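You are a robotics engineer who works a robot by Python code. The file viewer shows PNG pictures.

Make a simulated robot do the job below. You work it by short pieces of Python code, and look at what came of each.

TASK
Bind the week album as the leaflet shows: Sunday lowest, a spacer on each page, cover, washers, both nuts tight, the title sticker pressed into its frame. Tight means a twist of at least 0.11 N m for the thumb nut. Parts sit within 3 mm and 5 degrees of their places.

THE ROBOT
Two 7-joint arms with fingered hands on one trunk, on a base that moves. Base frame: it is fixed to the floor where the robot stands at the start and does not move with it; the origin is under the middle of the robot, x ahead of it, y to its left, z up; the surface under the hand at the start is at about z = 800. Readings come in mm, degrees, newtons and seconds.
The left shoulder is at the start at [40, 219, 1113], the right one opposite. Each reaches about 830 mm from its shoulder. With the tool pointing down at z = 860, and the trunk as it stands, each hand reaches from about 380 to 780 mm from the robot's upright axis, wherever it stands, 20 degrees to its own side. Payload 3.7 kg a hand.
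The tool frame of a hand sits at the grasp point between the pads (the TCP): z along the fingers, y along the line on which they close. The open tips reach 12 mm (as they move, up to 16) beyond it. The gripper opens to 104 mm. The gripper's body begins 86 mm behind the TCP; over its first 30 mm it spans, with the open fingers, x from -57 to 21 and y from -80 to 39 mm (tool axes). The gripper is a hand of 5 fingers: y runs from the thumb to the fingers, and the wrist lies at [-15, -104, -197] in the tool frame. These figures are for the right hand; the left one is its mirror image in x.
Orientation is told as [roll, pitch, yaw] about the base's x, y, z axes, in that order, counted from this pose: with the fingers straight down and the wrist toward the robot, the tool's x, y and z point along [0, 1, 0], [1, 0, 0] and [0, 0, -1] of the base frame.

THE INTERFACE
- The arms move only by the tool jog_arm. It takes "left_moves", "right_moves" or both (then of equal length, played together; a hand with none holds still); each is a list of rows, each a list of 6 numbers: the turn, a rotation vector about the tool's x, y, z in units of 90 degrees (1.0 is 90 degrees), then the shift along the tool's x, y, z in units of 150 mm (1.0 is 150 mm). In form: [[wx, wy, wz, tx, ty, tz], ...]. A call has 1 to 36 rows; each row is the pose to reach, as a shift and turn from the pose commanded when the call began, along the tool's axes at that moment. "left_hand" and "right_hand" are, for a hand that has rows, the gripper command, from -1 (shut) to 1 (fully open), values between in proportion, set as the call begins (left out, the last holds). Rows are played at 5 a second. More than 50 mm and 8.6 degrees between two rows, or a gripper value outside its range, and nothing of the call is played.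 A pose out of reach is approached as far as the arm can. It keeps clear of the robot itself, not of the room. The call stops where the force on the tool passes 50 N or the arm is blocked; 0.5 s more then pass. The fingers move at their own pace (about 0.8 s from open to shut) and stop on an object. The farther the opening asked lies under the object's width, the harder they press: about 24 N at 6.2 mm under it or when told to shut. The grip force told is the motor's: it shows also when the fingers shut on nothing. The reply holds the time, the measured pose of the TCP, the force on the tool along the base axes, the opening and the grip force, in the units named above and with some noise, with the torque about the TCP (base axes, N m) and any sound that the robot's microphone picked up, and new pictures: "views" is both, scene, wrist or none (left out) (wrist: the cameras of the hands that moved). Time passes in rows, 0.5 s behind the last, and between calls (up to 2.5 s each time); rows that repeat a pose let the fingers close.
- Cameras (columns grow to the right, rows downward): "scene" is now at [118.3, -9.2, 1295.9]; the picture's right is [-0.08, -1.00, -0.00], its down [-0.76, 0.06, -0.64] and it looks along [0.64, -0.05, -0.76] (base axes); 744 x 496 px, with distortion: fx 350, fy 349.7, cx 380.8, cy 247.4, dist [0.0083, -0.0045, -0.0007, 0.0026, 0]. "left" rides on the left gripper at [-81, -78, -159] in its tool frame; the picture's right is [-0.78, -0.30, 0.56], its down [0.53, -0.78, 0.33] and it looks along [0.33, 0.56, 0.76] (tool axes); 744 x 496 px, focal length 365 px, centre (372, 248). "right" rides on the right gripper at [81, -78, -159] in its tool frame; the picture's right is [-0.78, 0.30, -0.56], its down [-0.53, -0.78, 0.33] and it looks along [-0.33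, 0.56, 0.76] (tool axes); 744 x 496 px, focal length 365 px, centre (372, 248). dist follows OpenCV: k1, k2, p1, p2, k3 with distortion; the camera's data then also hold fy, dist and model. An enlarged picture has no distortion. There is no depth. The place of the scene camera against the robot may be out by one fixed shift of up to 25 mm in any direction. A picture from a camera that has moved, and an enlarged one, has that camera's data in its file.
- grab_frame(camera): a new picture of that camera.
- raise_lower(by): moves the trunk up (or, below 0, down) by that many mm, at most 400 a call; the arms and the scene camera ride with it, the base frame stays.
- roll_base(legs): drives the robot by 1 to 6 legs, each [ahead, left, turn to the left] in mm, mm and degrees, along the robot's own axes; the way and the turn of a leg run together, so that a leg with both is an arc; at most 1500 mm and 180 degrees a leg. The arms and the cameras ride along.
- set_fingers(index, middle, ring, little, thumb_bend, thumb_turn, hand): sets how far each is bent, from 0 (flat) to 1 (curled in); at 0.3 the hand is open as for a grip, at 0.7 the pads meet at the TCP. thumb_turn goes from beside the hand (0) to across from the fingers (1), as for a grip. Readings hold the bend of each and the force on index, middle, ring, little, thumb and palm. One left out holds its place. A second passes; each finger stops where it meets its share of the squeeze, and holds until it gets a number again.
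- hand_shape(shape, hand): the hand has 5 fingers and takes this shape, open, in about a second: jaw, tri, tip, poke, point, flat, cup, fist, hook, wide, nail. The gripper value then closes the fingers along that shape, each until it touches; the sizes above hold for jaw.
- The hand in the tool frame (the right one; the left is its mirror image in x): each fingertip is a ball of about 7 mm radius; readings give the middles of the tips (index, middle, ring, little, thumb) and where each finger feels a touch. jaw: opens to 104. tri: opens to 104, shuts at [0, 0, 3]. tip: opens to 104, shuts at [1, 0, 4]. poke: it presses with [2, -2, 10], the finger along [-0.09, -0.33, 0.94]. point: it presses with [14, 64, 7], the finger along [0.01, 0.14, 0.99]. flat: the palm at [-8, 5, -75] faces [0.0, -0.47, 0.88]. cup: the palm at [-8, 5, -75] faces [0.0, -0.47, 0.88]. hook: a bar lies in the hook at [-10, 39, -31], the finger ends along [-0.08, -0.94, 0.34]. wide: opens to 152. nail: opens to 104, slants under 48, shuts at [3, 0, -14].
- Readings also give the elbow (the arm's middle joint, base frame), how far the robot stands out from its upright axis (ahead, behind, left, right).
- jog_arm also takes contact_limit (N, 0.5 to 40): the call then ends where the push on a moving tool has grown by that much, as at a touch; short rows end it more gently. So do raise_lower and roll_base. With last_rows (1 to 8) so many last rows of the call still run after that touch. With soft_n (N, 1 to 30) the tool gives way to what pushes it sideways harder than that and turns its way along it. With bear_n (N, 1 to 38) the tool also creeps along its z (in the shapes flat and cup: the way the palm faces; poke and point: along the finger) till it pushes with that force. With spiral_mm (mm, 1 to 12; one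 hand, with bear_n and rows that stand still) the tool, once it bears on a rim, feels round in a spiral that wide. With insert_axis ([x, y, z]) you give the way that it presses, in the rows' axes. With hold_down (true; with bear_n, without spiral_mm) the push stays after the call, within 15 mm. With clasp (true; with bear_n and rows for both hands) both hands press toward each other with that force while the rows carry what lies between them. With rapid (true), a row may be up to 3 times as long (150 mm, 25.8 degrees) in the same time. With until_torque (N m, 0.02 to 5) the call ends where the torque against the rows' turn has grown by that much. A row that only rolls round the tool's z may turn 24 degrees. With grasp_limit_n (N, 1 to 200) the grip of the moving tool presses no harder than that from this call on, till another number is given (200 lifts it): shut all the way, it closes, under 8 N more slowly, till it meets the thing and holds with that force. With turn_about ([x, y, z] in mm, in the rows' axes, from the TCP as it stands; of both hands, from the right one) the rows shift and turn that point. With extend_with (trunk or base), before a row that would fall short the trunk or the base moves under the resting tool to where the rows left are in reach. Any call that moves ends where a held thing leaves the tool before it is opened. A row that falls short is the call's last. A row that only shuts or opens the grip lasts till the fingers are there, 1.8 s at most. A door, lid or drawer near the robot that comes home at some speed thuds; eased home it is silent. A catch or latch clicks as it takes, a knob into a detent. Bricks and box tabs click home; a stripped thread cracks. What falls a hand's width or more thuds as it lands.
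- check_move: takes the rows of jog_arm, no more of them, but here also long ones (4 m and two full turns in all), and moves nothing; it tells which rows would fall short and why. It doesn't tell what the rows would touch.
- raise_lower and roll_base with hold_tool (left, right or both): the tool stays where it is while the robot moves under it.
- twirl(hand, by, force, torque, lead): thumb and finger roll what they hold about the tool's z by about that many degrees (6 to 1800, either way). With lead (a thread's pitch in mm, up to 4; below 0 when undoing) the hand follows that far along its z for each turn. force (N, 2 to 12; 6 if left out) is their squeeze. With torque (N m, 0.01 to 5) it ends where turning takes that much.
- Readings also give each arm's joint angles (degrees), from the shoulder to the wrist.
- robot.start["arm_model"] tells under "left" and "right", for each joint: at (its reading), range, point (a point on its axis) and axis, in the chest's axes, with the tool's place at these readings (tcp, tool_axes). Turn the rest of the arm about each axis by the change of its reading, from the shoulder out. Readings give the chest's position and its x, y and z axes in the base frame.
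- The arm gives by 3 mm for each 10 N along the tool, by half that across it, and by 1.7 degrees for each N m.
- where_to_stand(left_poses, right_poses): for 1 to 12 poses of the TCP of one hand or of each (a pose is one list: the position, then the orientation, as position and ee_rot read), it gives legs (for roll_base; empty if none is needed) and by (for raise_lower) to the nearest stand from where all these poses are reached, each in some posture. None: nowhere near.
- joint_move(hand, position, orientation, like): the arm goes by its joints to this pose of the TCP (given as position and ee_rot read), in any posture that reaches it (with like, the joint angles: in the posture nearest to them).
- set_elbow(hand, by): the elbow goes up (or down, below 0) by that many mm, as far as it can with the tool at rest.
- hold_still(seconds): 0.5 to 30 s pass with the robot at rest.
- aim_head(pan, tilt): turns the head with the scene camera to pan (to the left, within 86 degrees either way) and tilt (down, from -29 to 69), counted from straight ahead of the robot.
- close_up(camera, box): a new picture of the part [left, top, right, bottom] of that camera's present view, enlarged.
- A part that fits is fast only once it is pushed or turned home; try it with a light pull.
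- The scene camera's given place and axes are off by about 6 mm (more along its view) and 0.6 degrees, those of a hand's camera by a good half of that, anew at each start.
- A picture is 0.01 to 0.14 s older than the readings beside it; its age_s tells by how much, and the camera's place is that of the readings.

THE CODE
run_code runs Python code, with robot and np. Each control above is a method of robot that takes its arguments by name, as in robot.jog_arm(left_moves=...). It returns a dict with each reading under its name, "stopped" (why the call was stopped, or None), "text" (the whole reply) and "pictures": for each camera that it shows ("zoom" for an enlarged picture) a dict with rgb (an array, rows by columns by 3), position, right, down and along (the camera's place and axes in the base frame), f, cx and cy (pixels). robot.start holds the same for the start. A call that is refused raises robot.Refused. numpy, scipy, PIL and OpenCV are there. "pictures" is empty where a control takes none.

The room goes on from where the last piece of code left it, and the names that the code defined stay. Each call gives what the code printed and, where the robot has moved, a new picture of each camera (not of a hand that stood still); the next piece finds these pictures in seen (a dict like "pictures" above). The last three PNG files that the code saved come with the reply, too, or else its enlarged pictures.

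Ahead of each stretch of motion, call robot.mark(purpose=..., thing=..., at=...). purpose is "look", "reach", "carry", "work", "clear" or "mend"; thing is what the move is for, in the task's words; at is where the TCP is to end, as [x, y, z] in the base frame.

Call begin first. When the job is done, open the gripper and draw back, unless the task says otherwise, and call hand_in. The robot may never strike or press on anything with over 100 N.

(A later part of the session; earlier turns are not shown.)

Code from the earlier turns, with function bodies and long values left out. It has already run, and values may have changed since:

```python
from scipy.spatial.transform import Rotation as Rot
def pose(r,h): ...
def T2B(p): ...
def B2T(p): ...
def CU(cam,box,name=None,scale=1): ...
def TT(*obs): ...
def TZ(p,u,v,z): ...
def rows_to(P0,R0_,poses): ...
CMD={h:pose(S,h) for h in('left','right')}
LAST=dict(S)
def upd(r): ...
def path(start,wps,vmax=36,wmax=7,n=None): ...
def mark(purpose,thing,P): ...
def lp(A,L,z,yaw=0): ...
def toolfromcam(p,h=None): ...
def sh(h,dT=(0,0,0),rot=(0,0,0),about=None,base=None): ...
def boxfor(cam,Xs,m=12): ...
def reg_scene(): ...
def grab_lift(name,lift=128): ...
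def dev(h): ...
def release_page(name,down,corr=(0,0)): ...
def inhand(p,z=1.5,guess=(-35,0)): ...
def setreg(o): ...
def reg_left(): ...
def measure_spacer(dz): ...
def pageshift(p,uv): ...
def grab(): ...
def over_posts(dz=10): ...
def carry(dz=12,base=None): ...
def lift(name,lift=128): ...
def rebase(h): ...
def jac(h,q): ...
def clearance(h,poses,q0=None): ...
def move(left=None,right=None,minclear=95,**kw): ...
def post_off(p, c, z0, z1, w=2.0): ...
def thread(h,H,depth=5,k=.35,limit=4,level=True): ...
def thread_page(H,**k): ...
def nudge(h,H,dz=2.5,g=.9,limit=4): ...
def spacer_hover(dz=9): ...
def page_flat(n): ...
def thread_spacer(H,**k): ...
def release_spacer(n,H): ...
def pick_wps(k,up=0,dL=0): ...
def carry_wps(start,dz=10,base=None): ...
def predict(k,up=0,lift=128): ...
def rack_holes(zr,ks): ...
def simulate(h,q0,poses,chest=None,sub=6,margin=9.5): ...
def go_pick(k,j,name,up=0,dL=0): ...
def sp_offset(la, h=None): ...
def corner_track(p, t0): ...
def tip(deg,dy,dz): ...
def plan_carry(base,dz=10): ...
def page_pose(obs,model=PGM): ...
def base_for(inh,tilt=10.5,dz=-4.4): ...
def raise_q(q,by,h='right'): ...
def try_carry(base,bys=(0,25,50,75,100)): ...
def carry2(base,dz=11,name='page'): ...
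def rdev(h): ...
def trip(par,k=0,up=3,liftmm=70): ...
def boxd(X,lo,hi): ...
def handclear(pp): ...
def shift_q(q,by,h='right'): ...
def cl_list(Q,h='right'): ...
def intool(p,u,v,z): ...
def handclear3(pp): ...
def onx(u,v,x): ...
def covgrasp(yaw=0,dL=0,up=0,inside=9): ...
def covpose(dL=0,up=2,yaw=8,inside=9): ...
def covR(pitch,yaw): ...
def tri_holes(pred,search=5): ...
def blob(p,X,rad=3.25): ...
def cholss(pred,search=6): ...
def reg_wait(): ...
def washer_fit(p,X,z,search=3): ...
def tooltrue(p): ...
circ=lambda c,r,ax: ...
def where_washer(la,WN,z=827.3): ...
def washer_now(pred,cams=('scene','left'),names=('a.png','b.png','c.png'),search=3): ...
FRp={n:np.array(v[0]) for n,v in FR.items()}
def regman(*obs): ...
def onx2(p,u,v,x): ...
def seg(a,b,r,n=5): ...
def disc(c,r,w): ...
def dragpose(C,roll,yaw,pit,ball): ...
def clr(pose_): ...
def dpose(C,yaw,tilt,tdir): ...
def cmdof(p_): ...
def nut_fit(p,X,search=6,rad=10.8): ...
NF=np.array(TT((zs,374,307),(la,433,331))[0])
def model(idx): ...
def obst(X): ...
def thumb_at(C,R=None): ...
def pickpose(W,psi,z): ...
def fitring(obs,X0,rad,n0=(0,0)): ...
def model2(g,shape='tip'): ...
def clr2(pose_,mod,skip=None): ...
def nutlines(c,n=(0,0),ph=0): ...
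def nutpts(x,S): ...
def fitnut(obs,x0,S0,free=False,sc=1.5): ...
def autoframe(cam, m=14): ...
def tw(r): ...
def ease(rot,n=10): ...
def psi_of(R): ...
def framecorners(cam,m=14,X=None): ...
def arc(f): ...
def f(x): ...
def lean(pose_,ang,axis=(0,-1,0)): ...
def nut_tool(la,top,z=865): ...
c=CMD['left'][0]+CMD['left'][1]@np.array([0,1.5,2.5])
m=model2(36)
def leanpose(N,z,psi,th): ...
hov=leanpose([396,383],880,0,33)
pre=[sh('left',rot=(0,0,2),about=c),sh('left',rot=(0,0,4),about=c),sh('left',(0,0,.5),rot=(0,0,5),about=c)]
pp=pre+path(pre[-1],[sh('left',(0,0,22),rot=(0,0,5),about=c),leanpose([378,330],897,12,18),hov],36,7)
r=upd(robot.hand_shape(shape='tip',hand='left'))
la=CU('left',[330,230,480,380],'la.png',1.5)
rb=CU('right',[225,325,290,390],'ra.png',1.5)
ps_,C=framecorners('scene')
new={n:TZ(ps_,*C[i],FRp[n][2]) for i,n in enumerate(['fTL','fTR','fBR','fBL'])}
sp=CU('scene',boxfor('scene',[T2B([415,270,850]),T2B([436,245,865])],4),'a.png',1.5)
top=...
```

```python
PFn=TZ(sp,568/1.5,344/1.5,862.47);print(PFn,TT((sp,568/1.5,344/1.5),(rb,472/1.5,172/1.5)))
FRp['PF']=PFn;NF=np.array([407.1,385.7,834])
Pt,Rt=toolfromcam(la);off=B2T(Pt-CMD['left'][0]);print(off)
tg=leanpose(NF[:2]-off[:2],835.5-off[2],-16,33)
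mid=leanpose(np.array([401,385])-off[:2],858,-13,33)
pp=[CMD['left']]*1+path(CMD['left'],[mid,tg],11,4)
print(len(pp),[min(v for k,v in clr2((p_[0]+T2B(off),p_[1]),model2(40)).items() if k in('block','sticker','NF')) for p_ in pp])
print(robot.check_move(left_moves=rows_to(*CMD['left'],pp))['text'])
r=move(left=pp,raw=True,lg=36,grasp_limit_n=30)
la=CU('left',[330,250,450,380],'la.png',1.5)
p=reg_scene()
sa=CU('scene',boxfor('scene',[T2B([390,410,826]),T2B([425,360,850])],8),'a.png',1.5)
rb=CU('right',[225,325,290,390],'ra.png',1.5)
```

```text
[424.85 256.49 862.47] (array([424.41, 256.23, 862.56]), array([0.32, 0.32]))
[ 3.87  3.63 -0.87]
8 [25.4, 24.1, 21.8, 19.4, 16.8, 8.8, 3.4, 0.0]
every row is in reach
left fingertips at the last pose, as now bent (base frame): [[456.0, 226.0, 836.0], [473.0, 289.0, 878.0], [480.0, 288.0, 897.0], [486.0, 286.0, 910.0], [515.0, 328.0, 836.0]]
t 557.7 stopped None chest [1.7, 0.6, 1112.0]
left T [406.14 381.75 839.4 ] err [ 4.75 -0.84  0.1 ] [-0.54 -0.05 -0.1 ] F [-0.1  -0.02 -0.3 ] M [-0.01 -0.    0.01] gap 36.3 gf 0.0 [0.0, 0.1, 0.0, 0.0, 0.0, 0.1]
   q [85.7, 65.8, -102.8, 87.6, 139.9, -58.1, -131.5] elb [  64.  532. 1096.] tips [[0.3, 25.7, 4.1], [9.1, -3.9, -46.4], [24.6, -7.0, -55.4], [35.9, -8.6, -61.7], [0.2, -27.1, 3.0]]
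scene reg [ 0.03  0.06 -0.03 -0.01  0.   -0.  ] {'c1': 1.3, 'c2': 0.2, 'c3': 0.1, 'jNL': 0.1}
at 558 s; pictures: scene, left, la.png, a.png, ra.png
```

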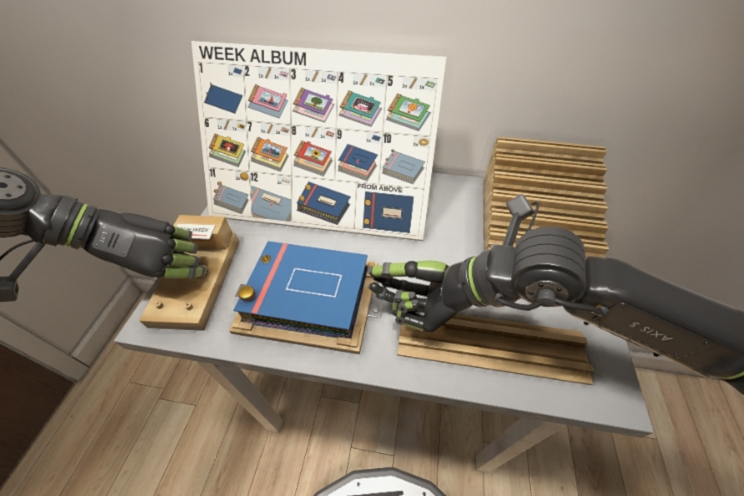

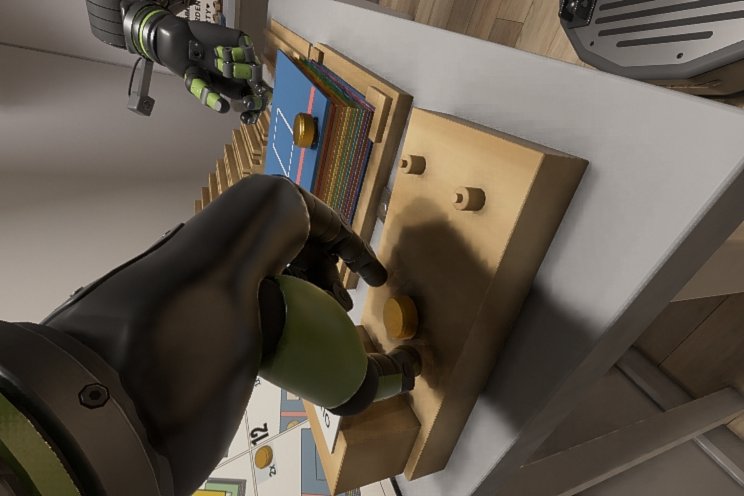

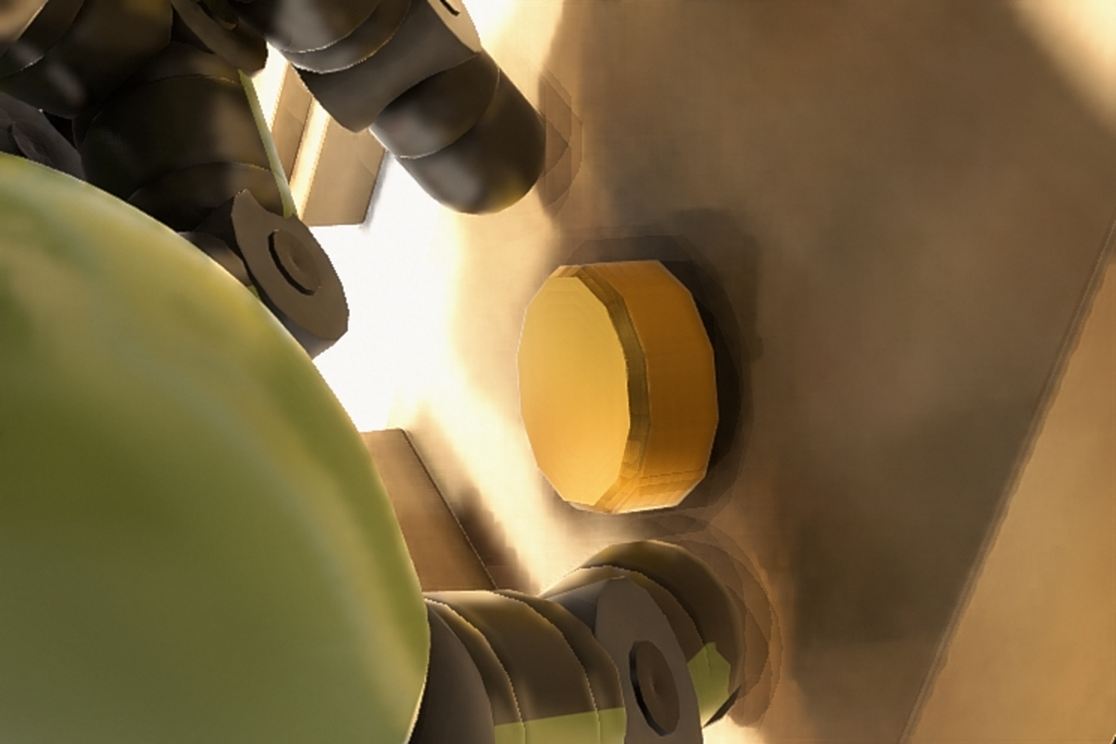

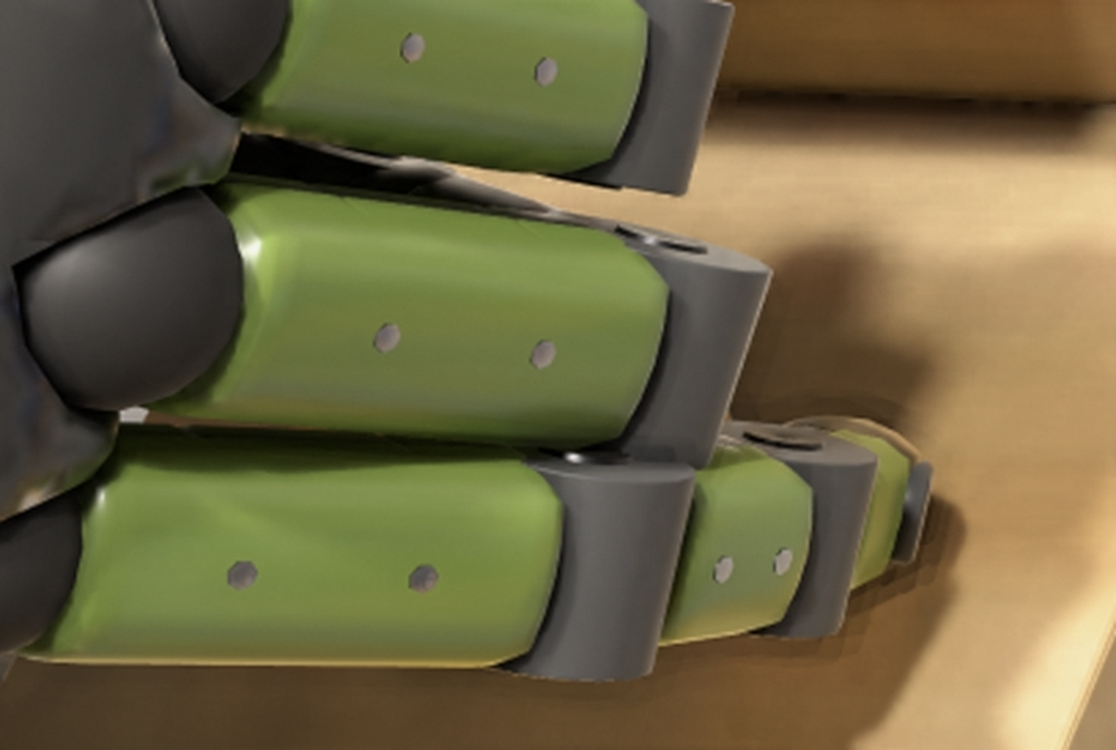

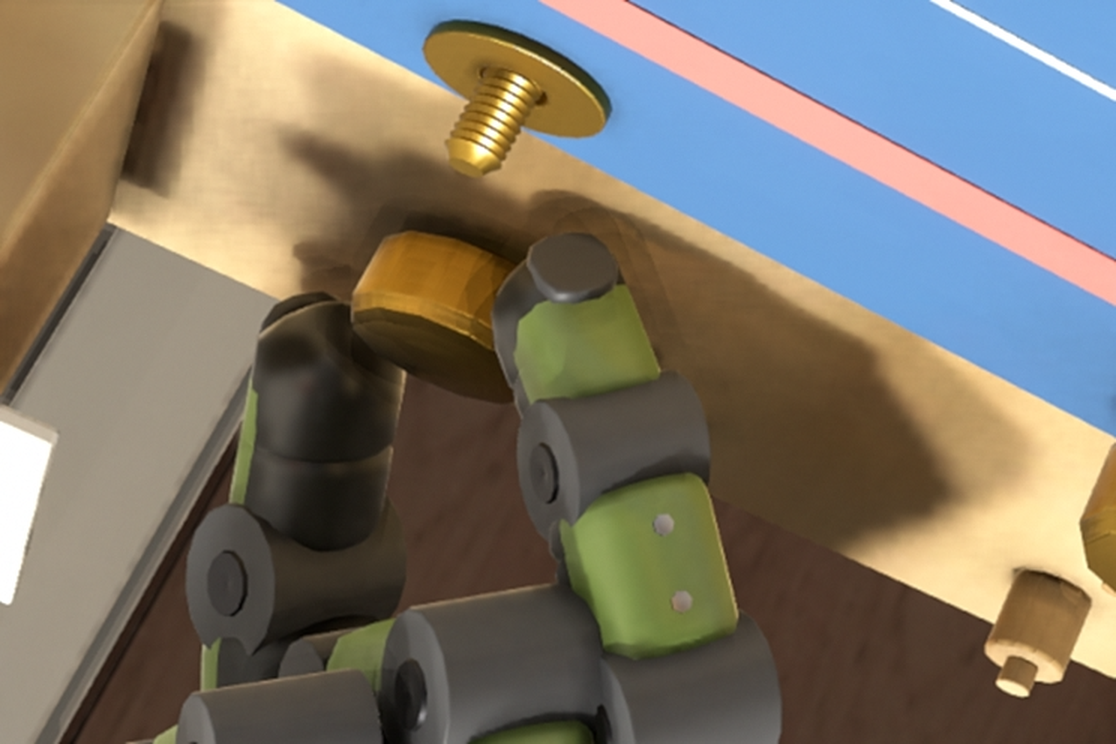

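```python
autoframe('right')
Nt,e=TT((la,574/1.5,391/1.5),(rb,448/1.5,355/1.5));print(Nt,e)
I,e=TT((la,480/1.5,147/1.5),(rb,565/1.5,312/1.5));print(I,e)
Tb,e=TT((la,645/1.5,635/1.5),(rb,329/1.5,378/1.5));print(Tb,e)
Pt,Rt=toolfromcam(la);print('mid',(I+Tb)/2,[Rt.T@(T2B(v)-Pt) for v in(I,Tb)])
ft=np.array(LAST['left_fingertips']);print('mid by reading',B2T(Pt+Rt@(ft[0]+ft[4])/2))
print('way',Nt-[0,0,3.2]-(I+Tb)/2)
```

```text
right reg [-0.15  0.63  1.43 -0.02  0.03 -0.24] [0.1 0.5 0.6 0.3]
[405.91 386.41 836.25] [0.09 0.09]
[400.09 358.23 835.64] [0.29 0.29]
[413.85 408.04 837.31] [0.46 0.46]
mid [406.97 383.14 836.47] [array([ 0.11, 26.07,  3.37]), array([  0.7 , -25.59,   1.36])]
mid by reading [407.73 383.89 835.39]
way [-1.06  3.28 -3.42]
at 558 s; pictures: 1486_zoom.png
```

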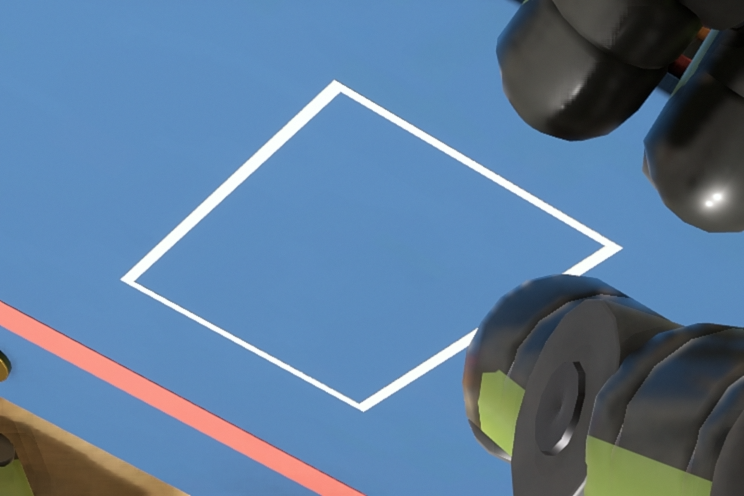

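```python
t=sh('left',(-1.4,2.8,-2.1))
r=move(left=[sh('left',(-1,2,-1)),t],raw=True,contact_limit=3)
la=CU('left',[330,250,450,380],'la0.png',1.5)
rb=CU('right',[225,325,290,390],'ra0.png',1.5)
```

```text
t 558.9 stopped stopped in row 2 (left hand): the force on the tool changed by as much as was asked; the commanded pose now lies on the row's line, as far along as the tool got chest [1.3, 0.5, 1112.0]
left T [404.31 384.19 837.2 ] err [0. 0. 0.] [0. 0. 0.] F [-0.61 -0.04  2.4 ] M [ 0.07 -0.03  0.02] gap 34.1 gf 0.1 [0.0, 0.1, 0.0, 0.0, 2.0, 0.1]
   q [85.3, 66.1, -102.5, 87.3, 140.0, -58.5, -132.3] elb [  66.  528. 1094.] tips [[0.3, 25.7, 4.1], [9.1, -3.9, -46.4], [24.6, -7.0, -55.4], [35.9, -8.6, -61.7], [0.2, -27.1, 3.0]]
  >> left_touch: [-, -, -, -, [-3.6, -29.5, 11.6]]
STOP: stopped in row 2 (left hand): the force on the tool changed by as much as was asked; the commanded pose now lies on the row's line, as far along as the tool got
at 559 s; pictures: scene, left, la0.png, ra0.png
```

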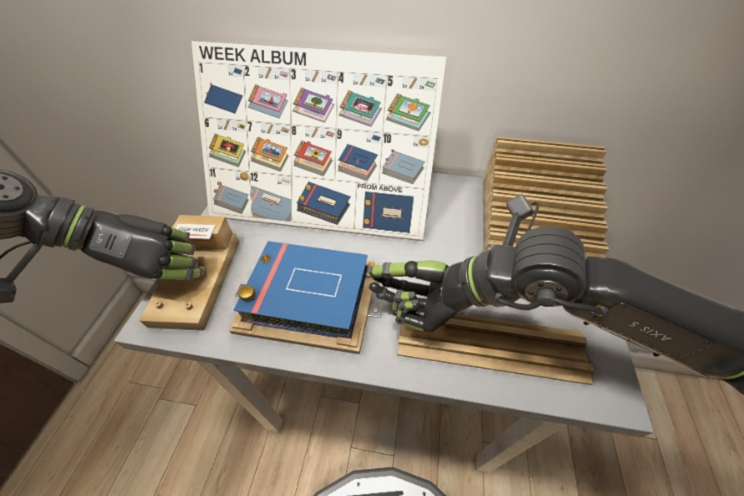

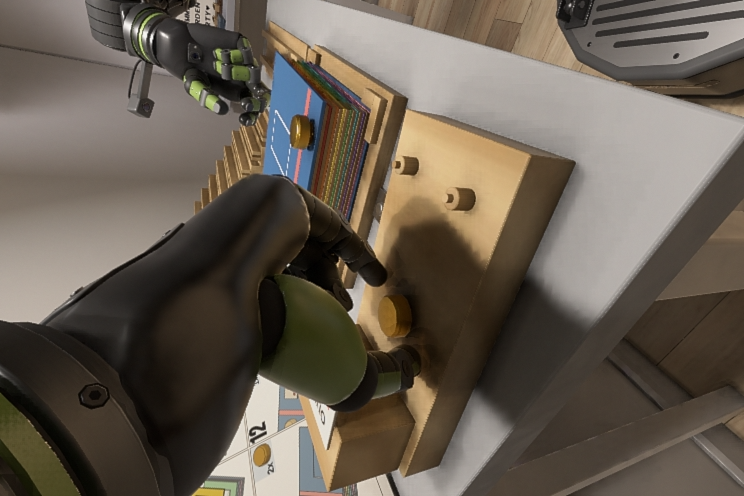

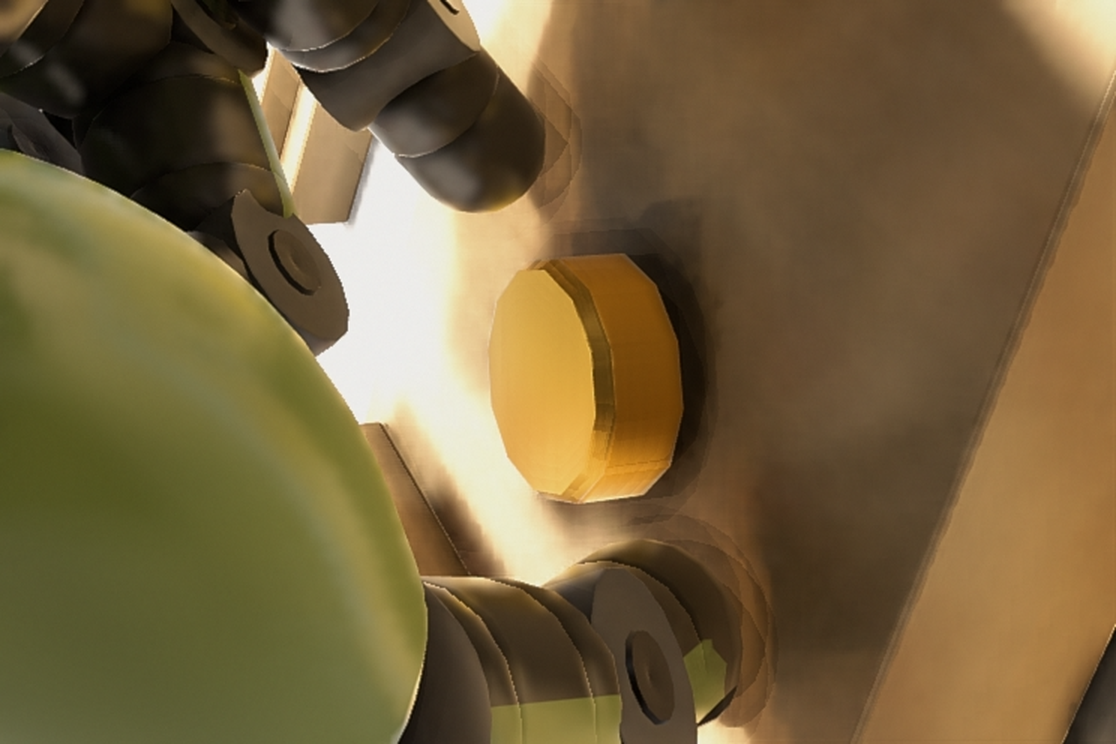

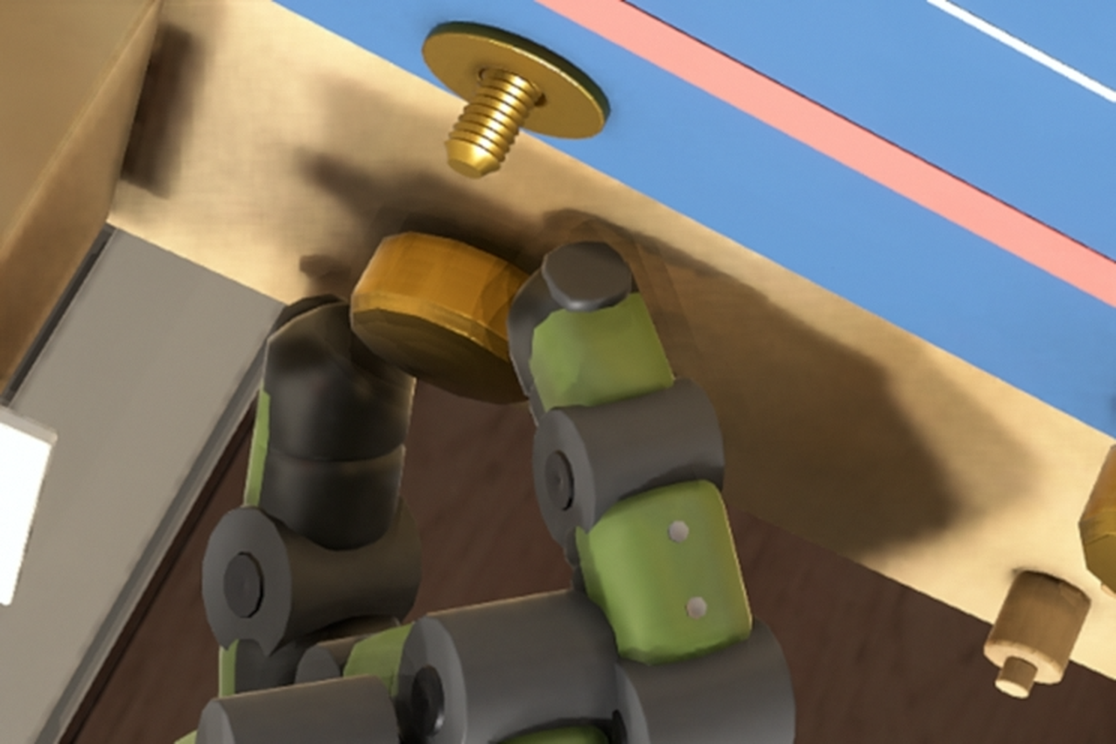

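```python
r=move(left=[sh('left',(0,0,0))]*5,raw=True,lg=8,grasp_limit_n=8)
la=CU('left',[330,250,450,380],'la0.png',1.5)
rb=CU('right',[225,325,290,390],'ra0.png',1.5)
```

```text
t 560.5 stopped None chest [1.6, 0.5, 1112.0]
left T [404.46 384.02 836.8 ] err [ 3.64  1.13 -1.3 ] [-0.25 -0.22 -0.42] F [-0.46  0.2   1.4 ] M [ 0.03 -0.02  0.01] gap 18.8 gf 4.0 [3.1, 0.1, 0.1, 0.0, 4.1, 0.1]
   q [85.2, 66.1, -102.5, 87.3, 140.1, -58.6, -132.3] elb [  66.  528. 1094.] tips [[0.4, 17.4, 4.8], [9.1, -4.0, -54.9], [24.4, -5.6, -62.3], [35.9, -7.4, -68.7], [0.8, -17.2, 3.0]]
  >> left_touch: [[0.8, 12.6, 3.5], -, -, -, [-0.6, -13.1, 5.9]]
at 561 s; pictures: scene, left, la0.png, ra0.png
```

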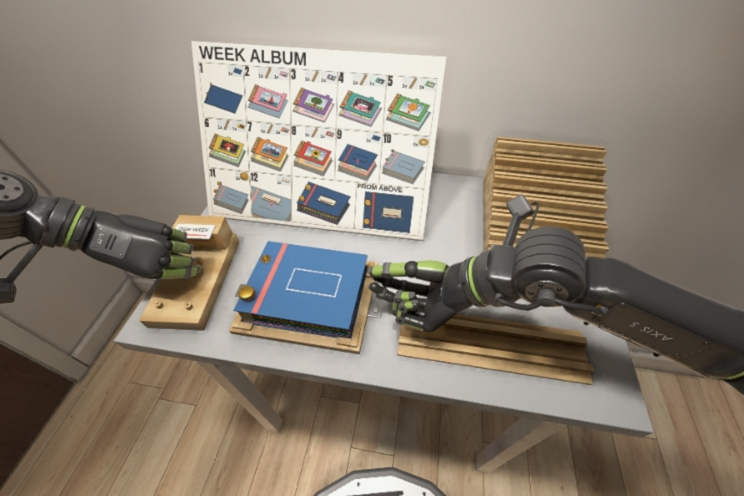

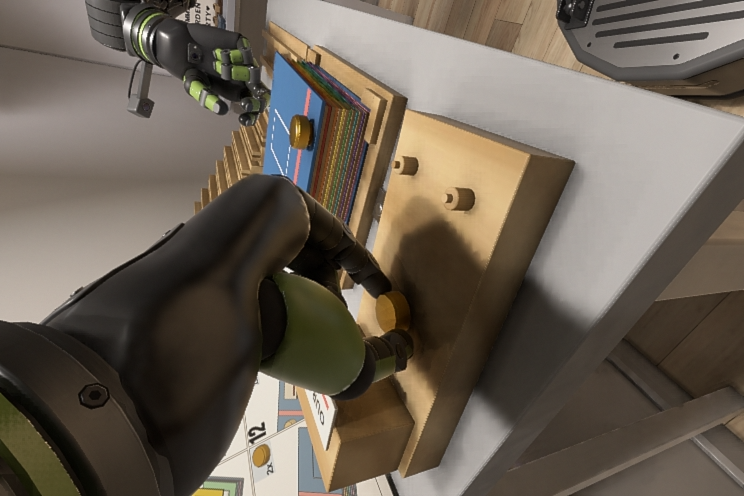

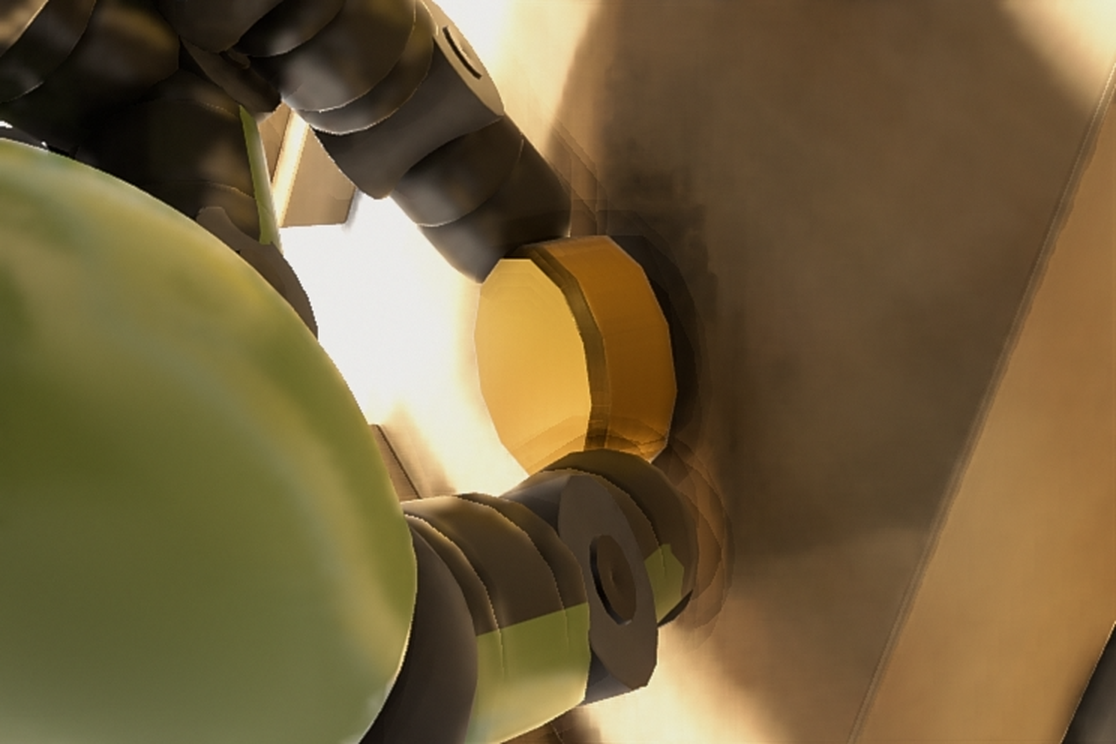

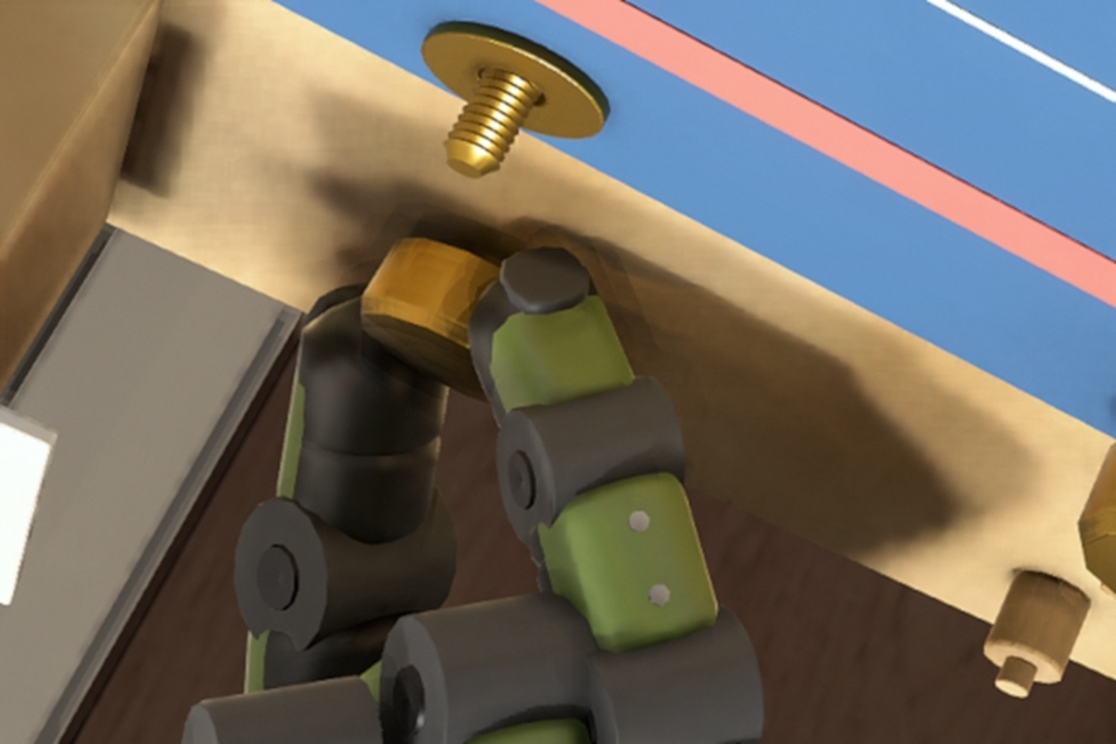

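```python
tg=leanpose([424.7-3.3,256.4-1.0],876.0,45,33)
wps=[sh('left',(-3,0,14)),leanpose([396,365],872,-8,33),leanpose([410,300],888,22,33),leanpose([420,262],884,42,33),tg]
pp=path(CMD['left'],wps,26,7)
print(len(pp),[min(v for k,v in clr2((p_[0]+T2B([3.5,2,-1]),p_[1]),model2(22)).items() if k in('block','sticker')) for p_ in pp])
print(robot.check_move(left_moves=rows_to(*CMD['left'],pp))['text'])
```

```text
12 [18.1, 22.0, 25.4, 27.2, 29.1, 31.9, 38.5, 47.2, 56.6, 67.2, 75.6, 79.6]
every row is in reach
left fingertips at the last pose, as now bent (base frame): [[482.0, 136.0, 874.0], [450.0, 141.0, 928.0], [457.0, 148.0, 943.0], [461.0, 152.0, 954.0], [464.0, 166.0, 875.0]]
at 561 s; pictures: scene
```

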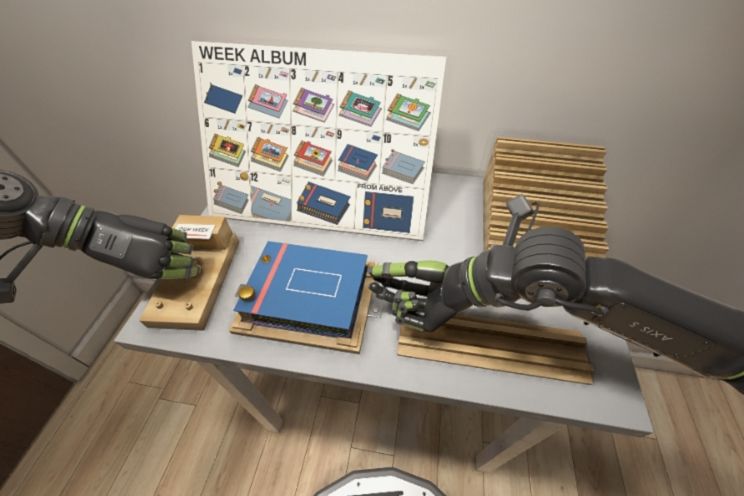

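```python
mark('carry','thumb nut',leanpose([424.7,256.4],869,45,33)[0])
r=move(left=pp,raw=True)
p=reg_scene()
la=CU('left',[330,250,450,380],'la.png',1.5)
sa=CU('scene',boxfor('scene',[T2B([410,285,850]),T2B([445,230,885])],8),'a.png',1.5)
rb=CU('right',[228,315,273,360],'ra.png',1.5)
```

```text
t 561.6 stopped stopped in row 4 (left hand): the held thing left the tool; the commanded pose is now the measured one chest [1.6, 0.3, 1113.1]
left T [399.09 379.   858.  ] err [0. 0. 0.] [0. 0. 0.] F [-0.48  0.71  0.3 ] M [ 0.   -0.01 -0.01] gap 9.3 gf 4.9 [0.0, 0.0, 0.0, 0.0, 0.0, 0.1]
   q [87.6, 68.6, -101.5, 92.5, 136.9, -56.8, -125.3] elb [  51.  532. 1104.] tips [[-1.5, 11.4, 4.0], [7.9, -4.3, -47.0], [25.2, -6.5, -54.8], [35.6, -8.4, -62.2], [0.5, -11.9, 2.9]]
  >> stopped in row 4 (left hand): the held thing left the tool; the commanded pose is now the measured one
STOP: stopped in row 4 (left hand): the held thing left the tool; the commanded pose is now the measured one
scene reg [ 0.04  0.06 -0.03 -0.01  0.   -0.  ] {'c1': 1.3, 'c2': 0.2, 'c3': 0.1, 'jNL': 0.2}
at 562 s; pictures: scene, left, la.png, a.png, ra.png
```

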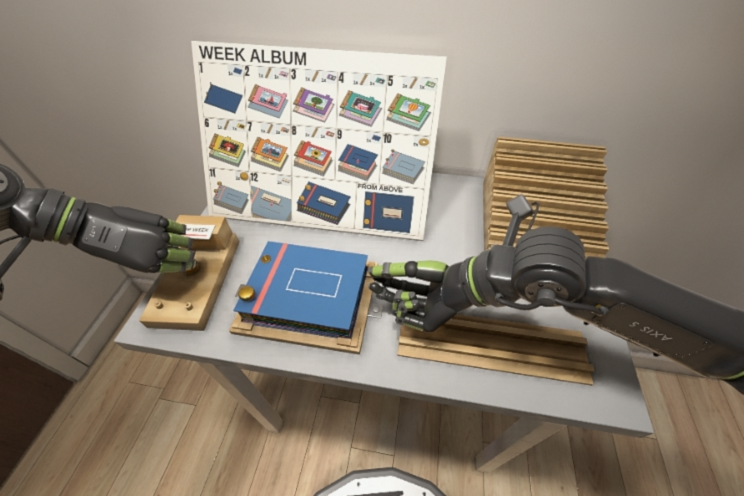

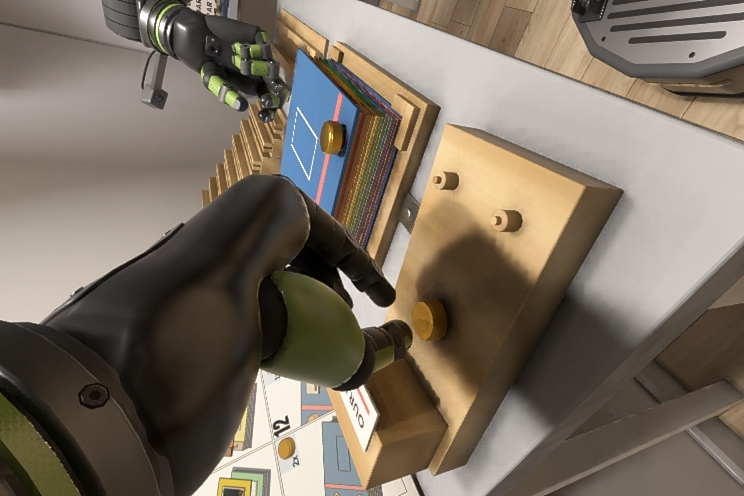

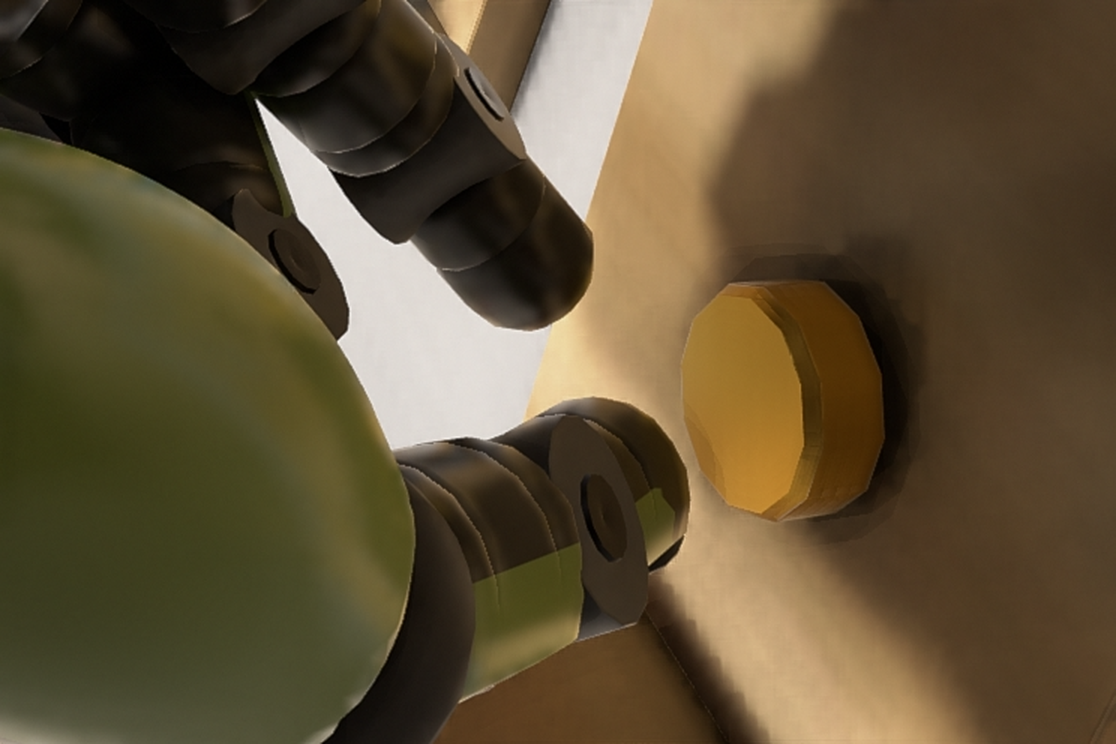

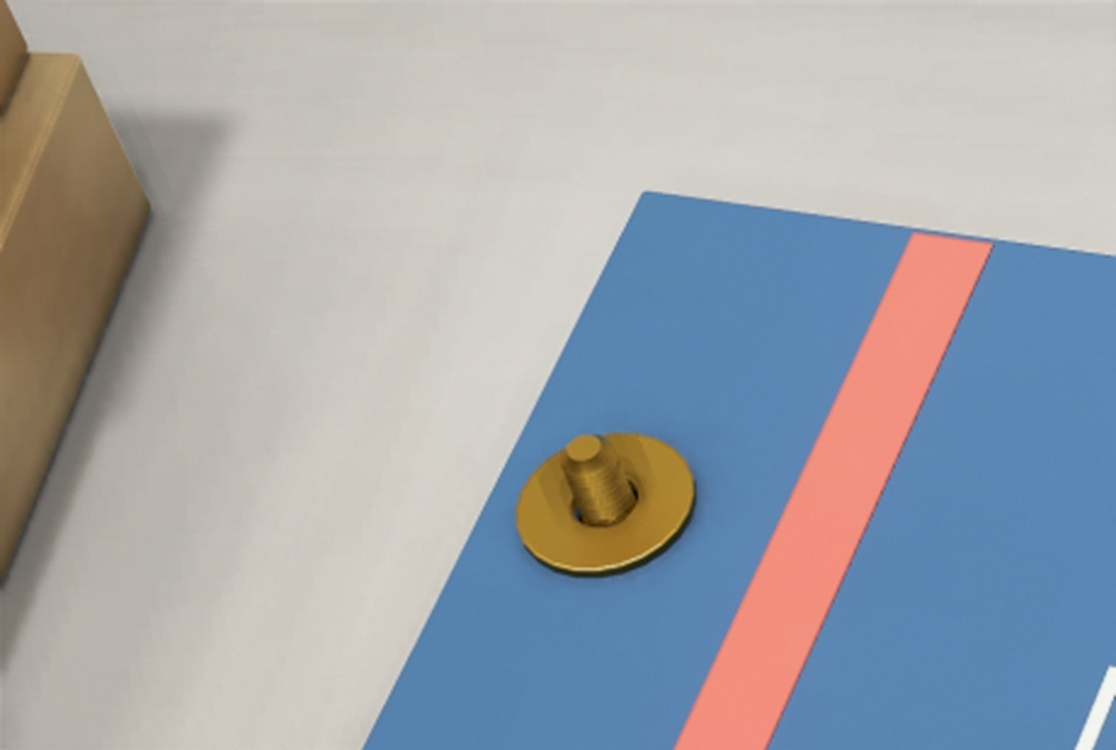

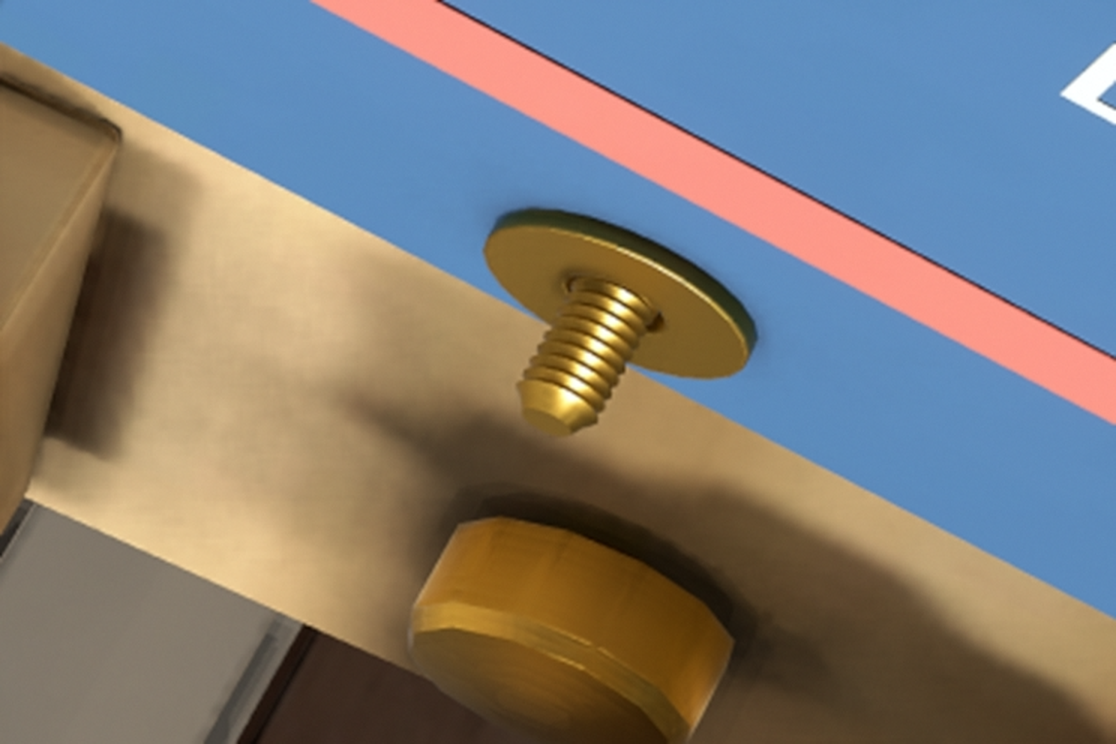

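```python
top=np.array([(682,378),(689,330),(708,300),(722,294),(750,296),(779,329),(798,376),(804,432),(794,484),(775,515),(760,516),(729,505),(701,470),(685,425)])/1.5
top=np.array([(682,378),(692,322),(720,294),(750,296),(779,329),(798,376),(804,432),(792,486),(763,516),(729,505),(701,470),(685,425)])/1.5
cN,way=nut_tool(la,top,836.5)
NF=np.array([cN[0],cN[1],834]);NN=np.array([0,0,0.])
print(clr2(pose(LAST,'left'),model2(100)))
mn=model2(34,'nail')
def leannail(N,z,psi,th):
    P,R=lp(N[0],N[1],z,psi);R2=Rot.from_rotvec(np.radians(th)*R[:,1]).as_matrix()@R
    return (P-R2@np.array([-2.2,0,-14.4]),R2)
for psi in (-30,-17,0,13):
    for th_ in (20,27,33,40):
        o=clr2(leannail(NF,833,psi,th_),mn);print(psi,th_,{k:o[k] for k in('block','sticker','top','peg')})
```

```text
nut [404.13 383.9  836.5 ] r 10.53 phase 28.4 tcp [399.72 381.07 858.39] tool [-8.89 -3.83 20.33] psi -13.9
{'block': 22.1, 'sticker': 18.1, 'peg': 43.7, 'top': 19.9, 'NN': 457.8, 'NF': 19.3}
-30 20 {'block': 8.3, 'sticker': 1.2, 'top': -7.8, 'peg': 27.3}
-30 27 {'block': 8.8, 'sticker': 5.5, 'top': -6.8, 'peg': 24.4}
-30 33 {'block': 9.4, 'sticker': 8.9, 'top': -5.9, 'peg': 21.2}
-30 40 {'block': 10.0, 'sticker': 13.1, 'top': -4.6, 'peg': 17.3}
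-17 20 {'block': 8.5, 'sticker': -0.1, 'top': -7.8, 'peg': 35.2}
-17 27 {'block': 15.3, 'sticker': 4.5, 'top': -6.8, 'peg': 31.3}
-17 33 {'block': 18.4, 'sticker': 8.0, 'top': -5.9, 'peg': 27.5}
-17 40 {'block': 18.9, 'sticker': 12.5, 'top': -4.6, 'peg': 23.0}
0 20 {'block': 3.9, 'sticker': -2.0, 'top': -7.8, 'peg': 47.4}
0 27 {'block': 10.9, 'sticker': 2.3, 'top': -6.8, 'peg': 43.2}
0 33 {'block': 16.8, 'sticker': 4.9, 'top': -5.9, 'peg': 38.8}
0 40 {'block': 21.7, 'sticker': 8.5, 'top': -4.6, 'peg': 33.1}
13 20 {'block': 3.0, 'sticker': -2.0, 'top': -7.8, 'peg': 48.5}
13 27 {'block': 9.3, 'sticker': -0.2, 'top': -6.8, 'peg': 44.5}
13 33 {'block': 13.4, 'sticker': 1.1, 'top': -5.9, 'peg': 41.0}
13 40 {'block': 17.4, 'sticker': 4.2, 'top': -4.6, 'peg': 36.1}
at 562 s; pictures: none, as the robot has not moved
```

```python
Pt,Rt=toolfromcam(la);off=B2T(Pt-CMD['left'][0]);print(off)
r=upd(robot.hand_shape(shape='nail',hand='left'))
tg=leannail(NF[:2]-off[:2],838-off[2],-17,35)
a0=CMD['left'];print(B2T(tg[0]-a0[0]))
ps=[a0,a0]+path(a0,[tg],9,3)
print(len(ps),[min(v for k,v in clr2((p_[0]+T2B(off),p_[1]),mn).items() if k in('block','sticker')) for p_ in ps])
mark('mend','thumb nut',tg[0])
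r=move(left=ps,raw=True,lg=34,grasp_limit_n=30,contact_limit=3)
la=CU('left',[320,240,450,380],'la0.png',1.5)
rb=CU('right',[200,325,290,415],'ra0.png',1.5)
```

```text
[ 4.13  3.36 -0.51]
[ 14.04  -0.11 -30.93]
8 [23.7, 23.7, 21.9, 19.2, 18.2, 16.6, 12.9, 10.7]
t 566.1 stopped None chest [0.9, 0.6, 1112.7]
left T [415.58 378.91 826.3 ] err [ 5.95  1.32 -1.67] [ 0.01 -0.32 -0.7 ] F [-0.27 -0.17  0.5 ] M [-0.04  0.03 -0.03] gap 34.1 gf 0.0 [0.1, 0.1, 0.0, 0.0, 0.1, 0.0]
   q [81.5, 64.5, -99.6, 85.8, 139.9, -57.4, -135.4] elb [  70.  529. 1087.] tips [[-1.6, 23.8, -13.3], [7.9, -4.6, -47.1], [24.8, -7.5, -55.6], [35.6, -8.4, -62.2], [-0.7, -25.0, -15.1]]
at 566 s; pictures: scene, left, la0.png, ra0.png
```

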